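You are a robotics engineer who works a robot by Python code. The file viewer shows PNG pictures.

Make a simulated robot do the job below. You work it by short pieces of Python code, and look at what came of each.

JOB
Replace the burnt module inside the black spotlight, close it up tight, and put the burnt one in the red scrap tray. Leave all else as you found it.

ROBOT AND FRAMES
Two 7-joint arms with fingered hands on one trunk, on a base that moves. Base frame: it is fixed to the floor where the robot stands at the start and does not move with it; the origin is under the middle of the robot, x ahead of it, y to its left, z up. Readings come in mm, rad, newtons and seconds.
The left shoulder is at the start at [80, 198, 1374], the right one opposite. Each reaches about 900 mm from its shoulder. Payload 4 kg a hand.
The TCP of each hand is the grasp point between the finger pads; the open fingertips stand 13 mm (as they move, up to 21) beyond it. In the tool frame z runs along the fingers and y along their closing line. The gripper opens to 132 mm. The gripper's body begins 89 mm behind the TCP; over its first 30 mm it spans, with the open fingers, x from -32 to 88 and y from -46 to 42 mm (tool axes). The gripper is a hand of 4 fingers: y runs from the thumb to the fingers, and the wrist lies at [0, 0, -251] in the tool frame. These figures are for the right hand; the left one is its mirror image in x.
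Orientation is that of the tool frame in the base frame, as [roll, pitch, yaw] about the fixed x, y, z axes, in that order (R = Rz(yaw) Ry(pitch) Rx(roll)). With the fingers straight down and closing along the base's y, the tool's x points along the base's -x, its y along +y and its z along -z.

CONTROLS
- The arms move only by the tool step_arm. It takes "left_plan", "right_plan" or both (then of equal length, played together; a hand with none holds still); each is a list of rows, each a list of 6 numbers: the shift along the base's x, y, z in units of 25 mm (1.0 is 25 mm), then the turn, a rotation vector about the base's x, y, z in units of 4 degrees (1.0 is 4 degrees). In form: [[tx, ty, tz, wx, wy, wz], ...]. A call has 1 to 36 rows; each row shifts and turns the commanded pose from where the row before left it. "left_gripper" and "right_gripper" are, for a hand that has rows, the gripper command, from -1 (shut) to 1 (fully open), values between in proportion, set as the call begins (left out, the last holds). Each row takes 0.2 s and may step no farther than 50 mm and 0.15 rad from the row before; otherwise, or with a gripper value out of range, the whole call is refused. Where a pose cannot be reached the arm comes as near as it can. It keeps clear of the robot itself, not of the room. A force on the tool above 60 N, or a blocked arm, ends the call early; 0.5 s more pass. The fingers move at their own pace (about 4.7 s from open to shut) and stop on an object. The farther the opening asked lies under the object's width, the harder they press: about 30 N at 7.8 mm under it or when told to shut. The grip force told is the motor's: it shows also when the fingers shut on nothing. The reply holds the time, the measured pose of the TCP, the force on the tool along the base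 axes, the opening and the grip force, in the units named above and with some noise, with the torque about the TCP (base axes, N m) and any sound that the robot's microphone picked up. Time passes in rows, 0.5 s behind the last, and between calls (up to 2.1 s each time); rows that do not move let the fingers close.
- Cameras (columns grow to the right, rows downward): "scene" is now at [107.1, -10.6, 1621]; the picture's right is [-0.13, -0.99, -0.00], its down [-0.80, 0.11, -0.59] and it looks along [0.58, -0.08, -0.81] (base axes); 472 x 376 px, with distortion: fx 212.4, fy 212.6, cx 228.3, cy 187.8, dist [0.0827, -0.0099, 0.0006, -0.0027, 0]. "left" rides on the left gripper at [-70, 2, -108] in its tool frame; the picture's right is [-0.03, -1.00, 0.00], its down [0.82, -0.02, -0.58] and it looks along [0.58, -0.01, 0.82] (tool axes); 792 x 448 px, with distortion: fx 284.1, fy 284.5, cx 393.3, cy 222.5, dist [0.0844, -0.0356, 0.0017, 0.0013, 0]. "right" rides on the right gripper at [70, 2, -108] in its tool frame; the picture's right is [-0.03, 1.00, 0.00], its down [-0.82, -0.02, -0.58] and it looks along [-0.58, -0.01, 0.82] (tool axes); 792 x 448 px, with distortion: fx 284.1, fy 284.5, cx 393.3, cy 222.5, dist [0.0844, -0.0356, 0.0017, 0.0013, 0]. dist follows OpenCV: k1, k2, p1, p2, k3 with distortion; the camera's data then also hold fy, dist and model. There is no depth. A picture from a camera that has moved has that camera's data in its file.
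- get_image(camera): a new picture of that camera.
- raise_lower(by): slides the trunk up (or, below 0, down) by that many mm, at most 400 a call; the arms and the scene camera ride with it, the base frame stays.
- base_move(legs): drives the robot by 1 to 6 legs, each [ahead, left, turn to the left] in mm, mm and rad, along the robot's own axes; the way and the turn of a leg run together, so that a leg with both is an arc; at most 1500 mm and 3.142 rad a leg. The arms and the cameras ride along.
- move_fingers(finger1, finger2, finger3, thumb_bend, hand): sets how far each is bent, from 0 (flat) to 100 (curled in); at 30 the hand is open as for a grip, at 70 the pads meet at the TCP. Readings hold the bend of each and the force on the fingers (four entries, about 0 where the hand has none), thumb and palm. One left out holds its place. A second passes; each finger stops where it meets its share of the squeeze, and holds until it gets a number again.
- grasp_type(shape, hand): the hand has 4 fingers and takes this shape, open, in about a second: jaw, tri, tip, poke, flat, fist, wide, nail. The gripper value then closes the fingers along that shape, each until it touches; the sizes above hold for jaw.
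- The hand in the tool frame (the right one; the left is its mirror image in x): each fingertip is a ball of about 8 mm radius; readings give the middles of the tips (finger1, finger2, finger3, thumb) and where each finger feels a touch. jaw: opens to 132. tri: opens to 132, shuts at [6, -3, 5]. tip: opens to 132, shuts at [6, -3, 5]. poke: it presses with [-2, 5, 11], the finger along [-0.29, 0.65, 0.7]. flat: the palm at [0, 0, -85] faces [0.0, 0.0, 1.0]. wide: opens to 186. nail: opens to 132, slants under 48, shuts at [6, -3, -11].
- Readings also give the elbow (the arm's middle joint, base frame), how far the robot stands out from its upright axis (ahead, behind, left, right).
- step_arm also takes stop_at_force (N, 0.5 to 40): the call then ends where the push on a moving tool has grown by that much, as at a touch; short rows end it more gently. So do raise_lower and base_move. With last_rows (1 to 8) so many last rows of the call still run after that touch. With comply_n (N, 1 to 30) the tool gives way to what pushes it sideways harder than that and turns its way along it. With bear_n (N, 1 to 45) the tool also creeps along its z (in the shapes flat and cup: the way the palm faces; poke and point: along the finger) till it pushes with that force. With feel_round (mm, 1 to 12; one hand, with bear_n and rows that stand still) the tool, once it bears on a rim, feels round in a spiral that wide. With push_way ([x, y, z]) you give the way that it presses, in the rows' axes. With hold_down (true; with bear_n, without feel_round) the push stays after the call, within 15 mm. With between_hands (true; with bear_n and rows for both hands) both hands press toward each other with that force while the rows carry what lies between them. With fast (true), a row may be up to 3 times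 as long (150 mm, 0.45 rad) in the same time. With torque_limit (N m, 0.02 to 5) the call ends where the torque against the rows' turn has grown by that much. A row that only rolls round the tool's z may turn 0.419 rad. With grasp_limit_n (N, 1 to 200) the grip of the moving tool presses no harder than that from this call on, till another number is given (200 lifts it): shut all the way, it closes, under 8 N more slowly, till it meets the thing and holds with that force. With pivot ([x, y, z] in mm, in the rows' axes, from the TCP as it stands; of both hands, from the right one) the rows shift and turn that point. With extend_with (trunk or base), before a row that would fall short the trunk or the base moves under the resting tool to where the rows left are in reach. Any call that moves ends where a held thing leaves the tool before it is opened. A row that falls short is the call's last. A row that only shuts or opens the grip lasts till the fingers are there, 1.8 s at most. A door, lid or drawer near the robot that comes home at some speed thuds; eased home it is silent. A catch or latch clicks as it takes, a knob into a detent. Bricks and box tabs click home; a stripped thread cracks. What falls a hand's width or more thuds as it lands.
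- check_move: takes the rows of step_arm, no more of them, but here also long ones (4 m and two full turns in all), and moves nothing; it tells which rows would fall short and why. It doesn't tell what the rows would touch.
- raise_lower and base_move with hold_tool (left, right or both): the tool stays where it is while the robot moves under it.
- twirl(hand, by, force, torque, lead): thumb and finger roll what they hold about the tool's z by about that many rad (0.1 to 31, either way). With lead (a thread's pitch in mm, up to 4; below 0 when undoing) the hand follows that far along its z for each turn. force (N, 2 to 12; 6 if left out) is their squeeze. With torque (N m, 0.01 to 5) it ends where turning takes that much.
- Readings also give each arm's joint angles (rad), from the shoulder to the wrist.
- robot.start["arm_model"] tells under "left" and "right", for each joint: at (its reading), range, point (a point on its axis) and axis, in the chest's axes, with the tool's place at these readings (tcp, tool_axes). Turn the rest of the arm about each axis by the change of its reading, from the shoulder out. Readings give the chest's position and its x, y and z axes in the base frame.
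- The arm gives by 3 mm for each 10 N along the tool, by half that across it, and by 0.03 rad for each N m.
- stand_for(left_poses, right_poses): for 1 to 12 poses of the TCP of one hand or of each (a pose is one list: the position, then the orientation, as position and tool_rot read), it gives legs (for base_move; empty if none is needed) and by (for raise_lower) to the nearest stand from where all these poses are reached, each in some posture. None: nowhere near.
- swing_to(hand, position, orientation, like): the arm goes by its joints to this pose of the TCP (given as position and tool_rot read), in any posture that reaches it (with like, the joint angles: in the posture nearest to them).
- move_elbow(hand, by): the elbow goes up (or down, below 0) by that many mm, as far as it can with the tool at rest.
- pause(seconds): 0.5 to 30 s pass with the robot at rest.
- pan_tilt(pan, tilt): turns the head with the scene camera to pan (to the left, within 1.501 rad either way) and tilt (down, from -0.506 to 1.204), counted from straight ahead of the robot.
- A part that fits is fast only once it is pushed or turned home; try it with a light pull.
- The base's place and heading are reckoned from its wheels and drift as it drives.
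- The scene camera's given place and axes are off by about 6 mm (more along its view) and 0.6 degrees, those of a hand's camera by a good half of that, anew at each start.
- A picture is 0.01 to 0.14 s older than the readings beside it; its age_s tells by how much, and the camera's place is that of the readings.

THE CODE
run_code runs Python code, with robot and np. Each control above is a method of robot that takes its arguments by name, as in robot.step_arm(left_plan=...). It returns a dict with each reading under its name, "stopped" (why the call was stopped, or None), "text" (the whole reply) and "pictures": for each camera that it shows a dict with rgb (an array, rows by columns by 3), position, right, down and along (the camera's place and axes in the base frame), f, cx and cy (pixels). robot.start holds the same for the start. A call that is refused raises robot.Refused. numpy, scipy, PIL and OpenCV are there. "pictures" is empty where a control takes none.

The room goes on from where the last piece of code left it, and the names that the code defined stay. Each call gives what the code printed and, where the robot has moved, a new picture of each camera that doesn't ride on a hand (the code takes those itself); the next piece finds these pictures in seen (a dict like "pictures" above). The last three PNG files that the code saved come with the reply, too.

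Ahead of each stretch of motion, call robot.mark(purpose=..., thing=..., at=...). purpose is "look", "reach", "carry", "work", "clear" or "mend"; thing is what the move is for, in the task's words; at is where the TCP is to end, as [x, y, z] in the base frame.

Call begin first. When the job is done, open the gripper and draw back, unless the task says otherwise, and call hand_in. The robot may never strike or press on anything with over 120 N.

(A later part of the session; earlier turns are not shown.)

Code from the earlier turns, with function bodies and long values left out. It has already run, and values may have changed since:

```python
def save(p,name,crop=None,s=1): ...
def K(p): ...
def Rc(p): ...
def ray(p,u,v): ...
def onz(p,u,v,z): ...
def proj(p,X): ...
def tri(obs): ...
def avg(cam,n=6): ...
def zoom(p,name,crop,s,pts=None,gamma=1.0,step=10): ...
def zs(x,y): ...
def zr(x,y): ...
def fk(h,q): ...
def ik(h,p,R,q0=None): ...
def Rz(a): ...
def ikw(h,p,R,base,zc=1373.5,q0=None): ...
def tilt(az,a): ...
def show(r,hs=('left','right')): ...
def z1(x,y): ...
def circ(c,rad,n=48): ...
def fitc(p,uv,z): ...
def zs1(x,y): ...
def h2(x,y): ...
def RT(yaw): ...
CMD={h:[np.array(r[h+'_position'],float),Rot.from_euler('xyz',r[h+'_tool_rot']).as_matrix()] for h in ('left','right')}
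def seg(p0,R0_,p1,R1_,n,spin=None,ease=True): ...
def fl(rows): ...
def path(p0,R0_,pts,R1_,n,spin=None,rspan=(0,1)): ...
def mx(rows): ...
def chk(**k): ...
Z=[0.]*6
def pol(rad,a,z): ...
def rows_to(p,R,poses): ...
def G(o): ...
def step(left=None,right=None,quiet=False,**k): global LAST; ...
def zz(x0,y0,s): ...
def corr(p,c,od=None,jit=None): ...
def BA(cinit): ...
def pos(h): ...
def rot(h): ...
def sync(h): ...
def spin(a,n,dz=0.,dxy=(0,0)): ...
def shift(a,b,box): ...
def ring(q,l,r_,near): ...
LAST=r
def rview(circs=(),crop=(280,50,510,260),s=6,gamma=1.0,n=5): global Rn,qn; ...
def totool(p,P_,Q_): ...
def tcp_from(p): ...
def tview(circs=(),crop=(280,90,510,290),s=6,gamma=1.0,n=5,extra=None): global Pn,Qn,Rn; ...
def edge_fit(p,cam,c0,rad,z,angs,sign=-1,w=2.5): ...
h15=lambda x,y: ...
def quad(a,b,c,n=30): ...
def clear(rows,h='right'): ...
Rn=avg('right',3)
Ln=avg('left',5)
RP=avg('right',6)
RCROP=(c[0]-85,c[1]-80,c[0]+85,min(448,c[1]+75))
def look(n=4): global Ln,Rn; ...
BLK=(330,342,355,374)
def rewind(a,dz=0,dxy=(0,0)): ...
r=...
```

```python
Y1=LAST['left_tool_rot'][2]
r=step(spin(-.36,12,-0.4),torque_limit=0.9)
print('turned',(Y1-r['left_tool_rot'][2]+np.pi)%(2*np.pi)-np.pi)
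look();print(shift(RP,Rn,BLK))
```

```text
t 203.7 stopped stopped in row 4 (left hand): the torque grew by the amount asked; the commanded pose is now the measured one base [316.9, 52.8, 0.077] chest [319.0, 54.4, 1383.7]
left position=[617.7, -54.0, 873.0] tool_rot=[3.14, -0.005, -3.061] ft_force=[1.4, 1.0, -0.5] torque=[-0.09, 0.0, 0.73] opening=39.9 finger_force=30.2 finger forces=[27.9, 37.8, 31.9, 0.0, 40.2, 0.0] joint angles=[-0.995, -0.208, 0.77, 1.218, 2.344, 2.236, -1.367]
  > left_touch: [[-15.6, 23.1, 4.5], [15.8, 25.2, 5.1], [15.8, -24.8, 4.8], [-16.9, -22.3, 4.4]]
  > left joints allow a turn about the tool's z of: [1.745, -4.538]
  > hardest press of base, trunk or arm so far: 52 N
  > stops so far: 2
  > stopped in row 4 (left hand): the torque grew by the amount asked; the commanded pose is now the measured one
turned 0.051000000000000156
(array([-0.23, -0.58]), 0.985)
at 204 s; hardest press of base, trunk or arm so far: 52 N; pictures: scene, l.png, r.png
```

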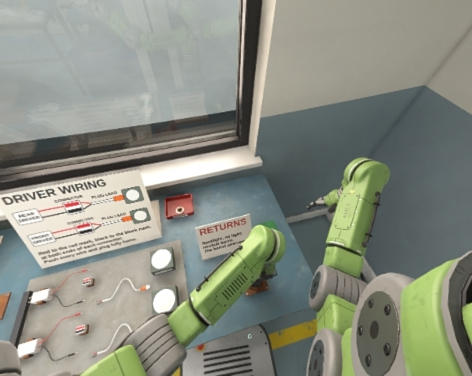

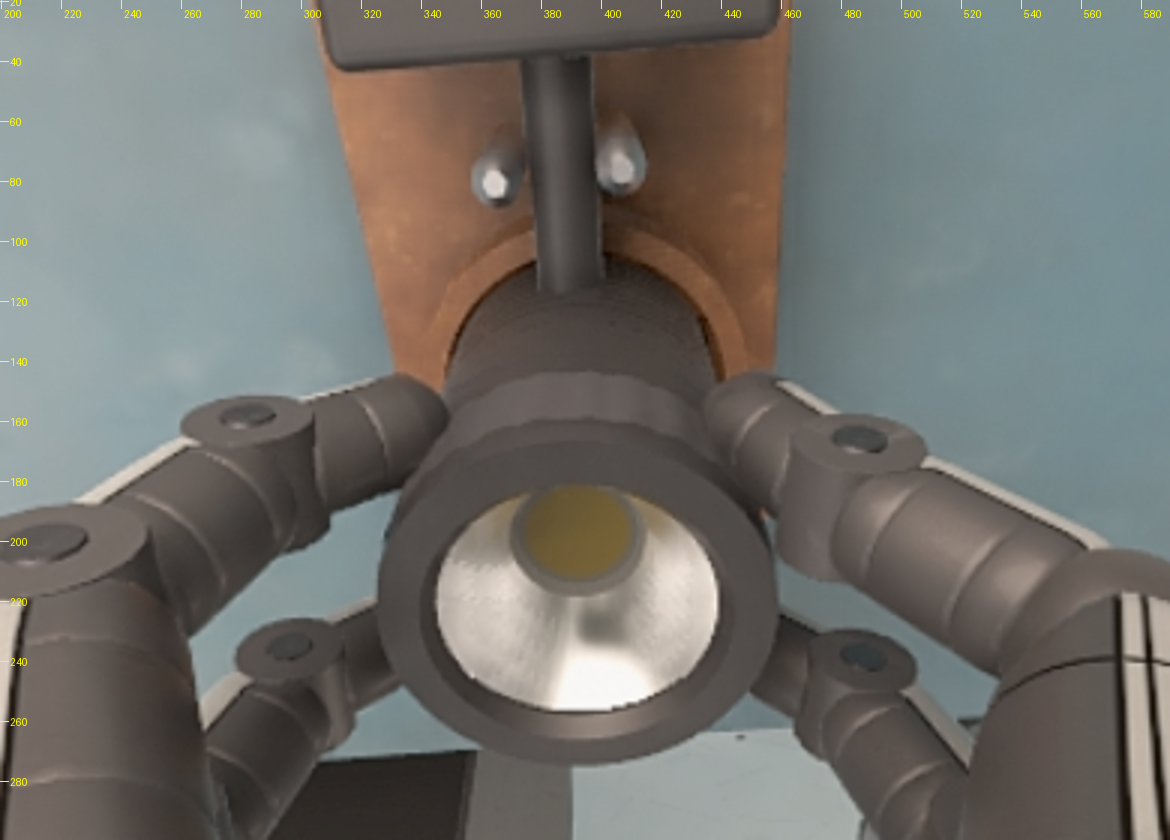

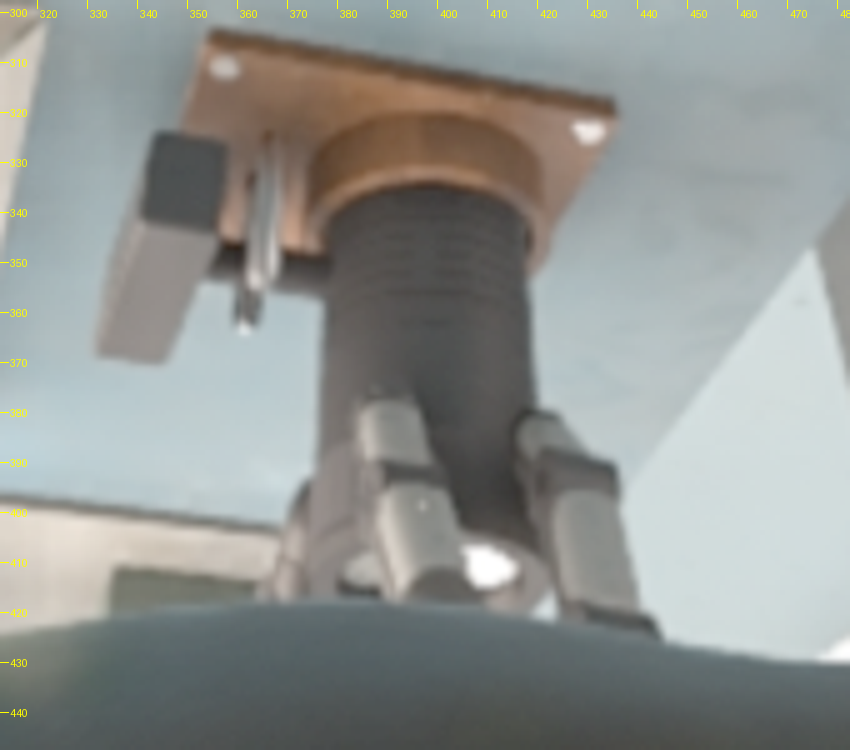

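```python
lp=[Z]*4+path(*CMD['left'],[[618,-53,915],[622,20,950],[628,120,955]],CMD['left'][1],14)
c=chk(left_plan=lp);print(c)
if c.startswith('every'):
    robot.mark(purpose='clear',thing='black spotlight',at=[628,120,955])
    r=step(lp,left_gripper=1)
    SE=avg('scene');RE=avg('right');LE=avg('left')
    zoom(SE,'s.png',(110,170,320,330),6,gamma=0.8,step=20);zoom(RE,'r.png',RCROP,6,gamma=0.55);save(LE,'l.png',None,1.5)
```

```text
every row is in reach
t 210.1 stopped None base [316.9, 52.8, 0.077] chest [317.4, 54.7, 1384.8]
left position=[629.9, 120.9, 954.3] tool_rot=[3.133, -0.006, -3.078] ft_force=[-0.3, -0.2, 0.2] torque=[0.03, -0.01, -0.01] opening=132.0 finger_force=0.1 finger forces=[0.0, 0.1, 0.0, 0.0, 0.0, 0.1] joint angles=[-0.586, -0.796, 1.246, 1.485, 2.131, 2.531, -2.007]
  > left joints allow a turn about the tool's z of: [1.222, -5.236]
  > hardest press of base, trunk or arm so far: 52 N
  > stops so far: 2
at 210 s; hardest press of base, trunk or arm so far: 52 N; pictures: scene, s.png, r.png, l.png
```

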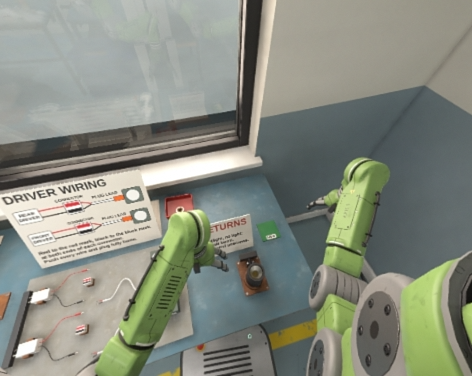

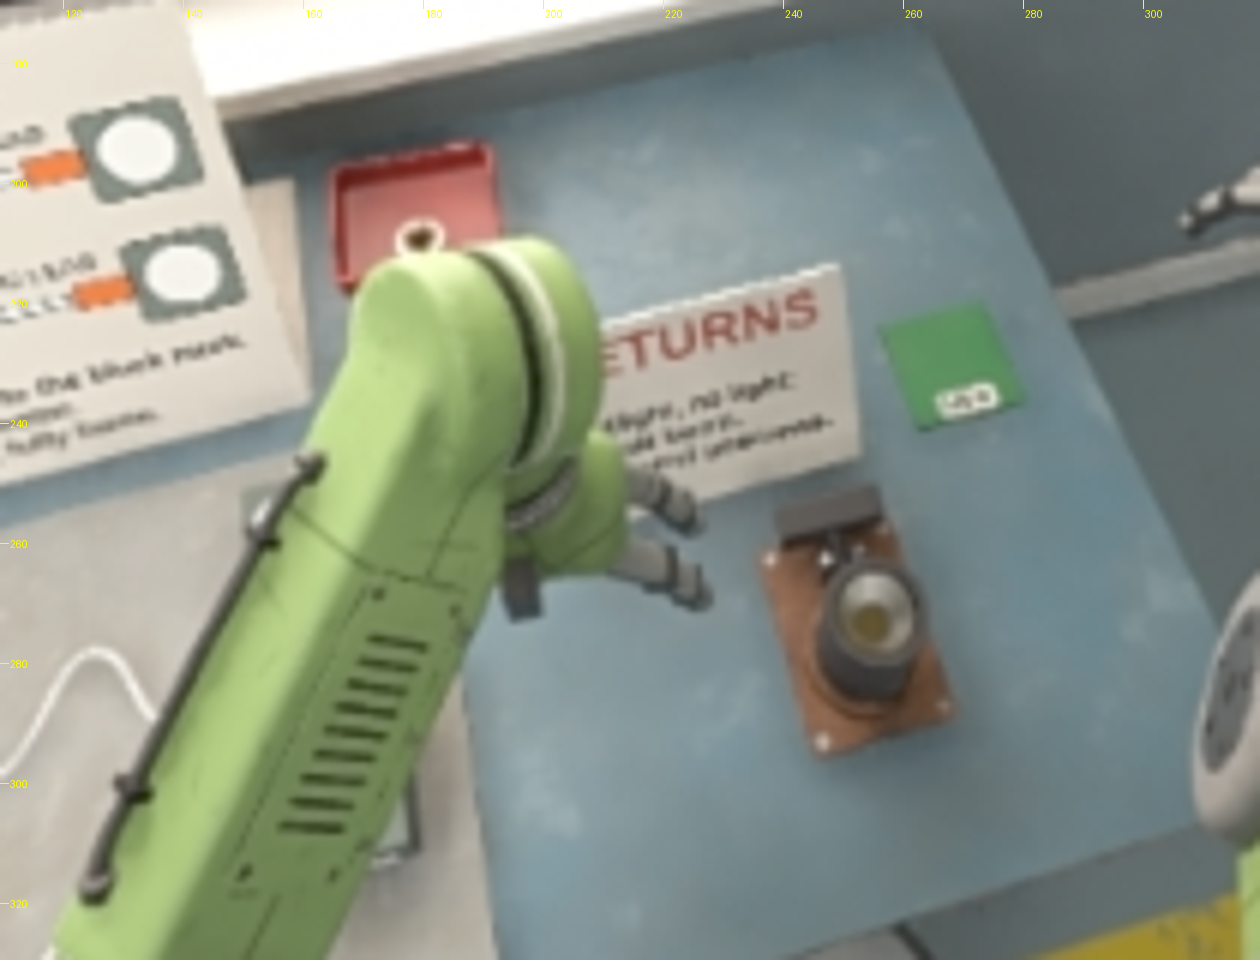

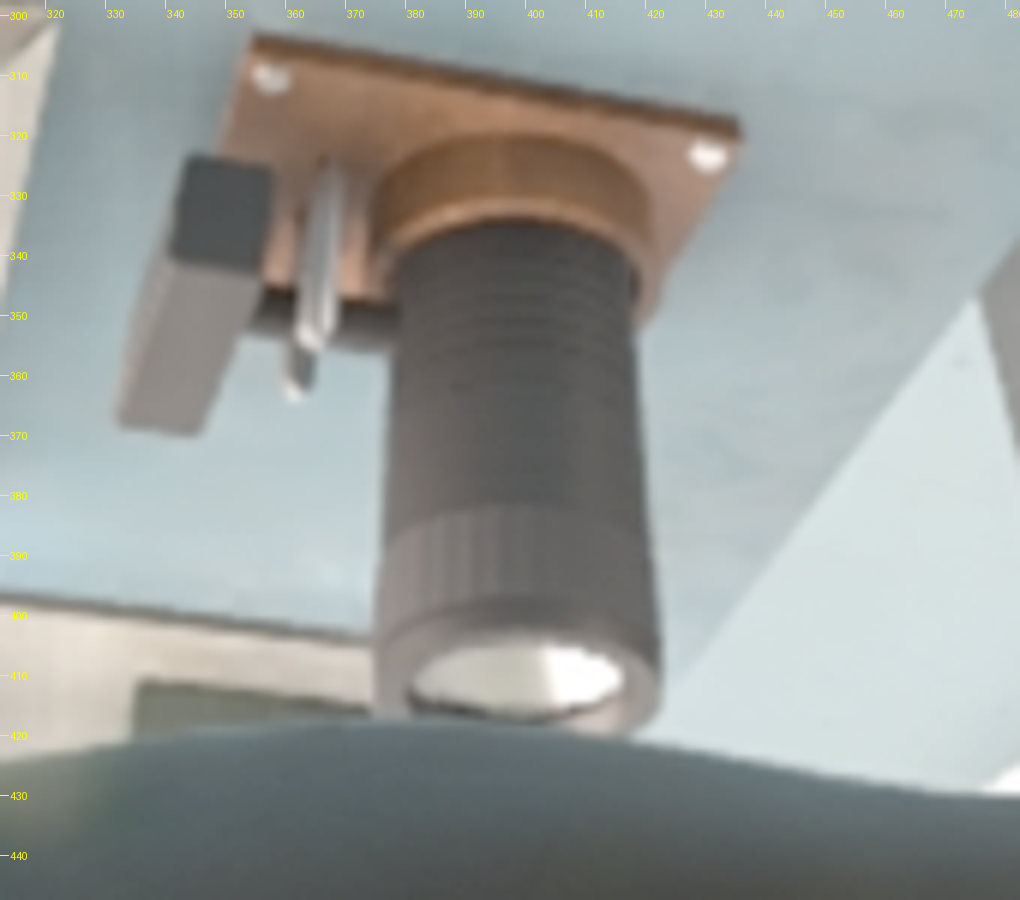

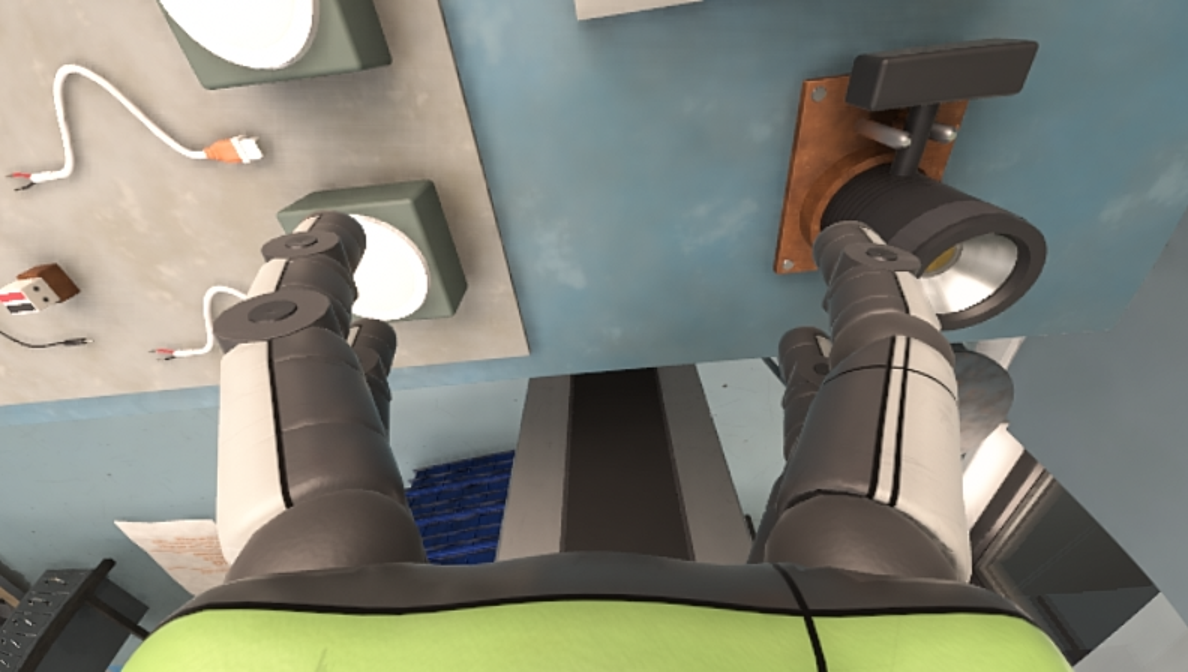

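Request:
hand_in()

```text
Handed in.
```

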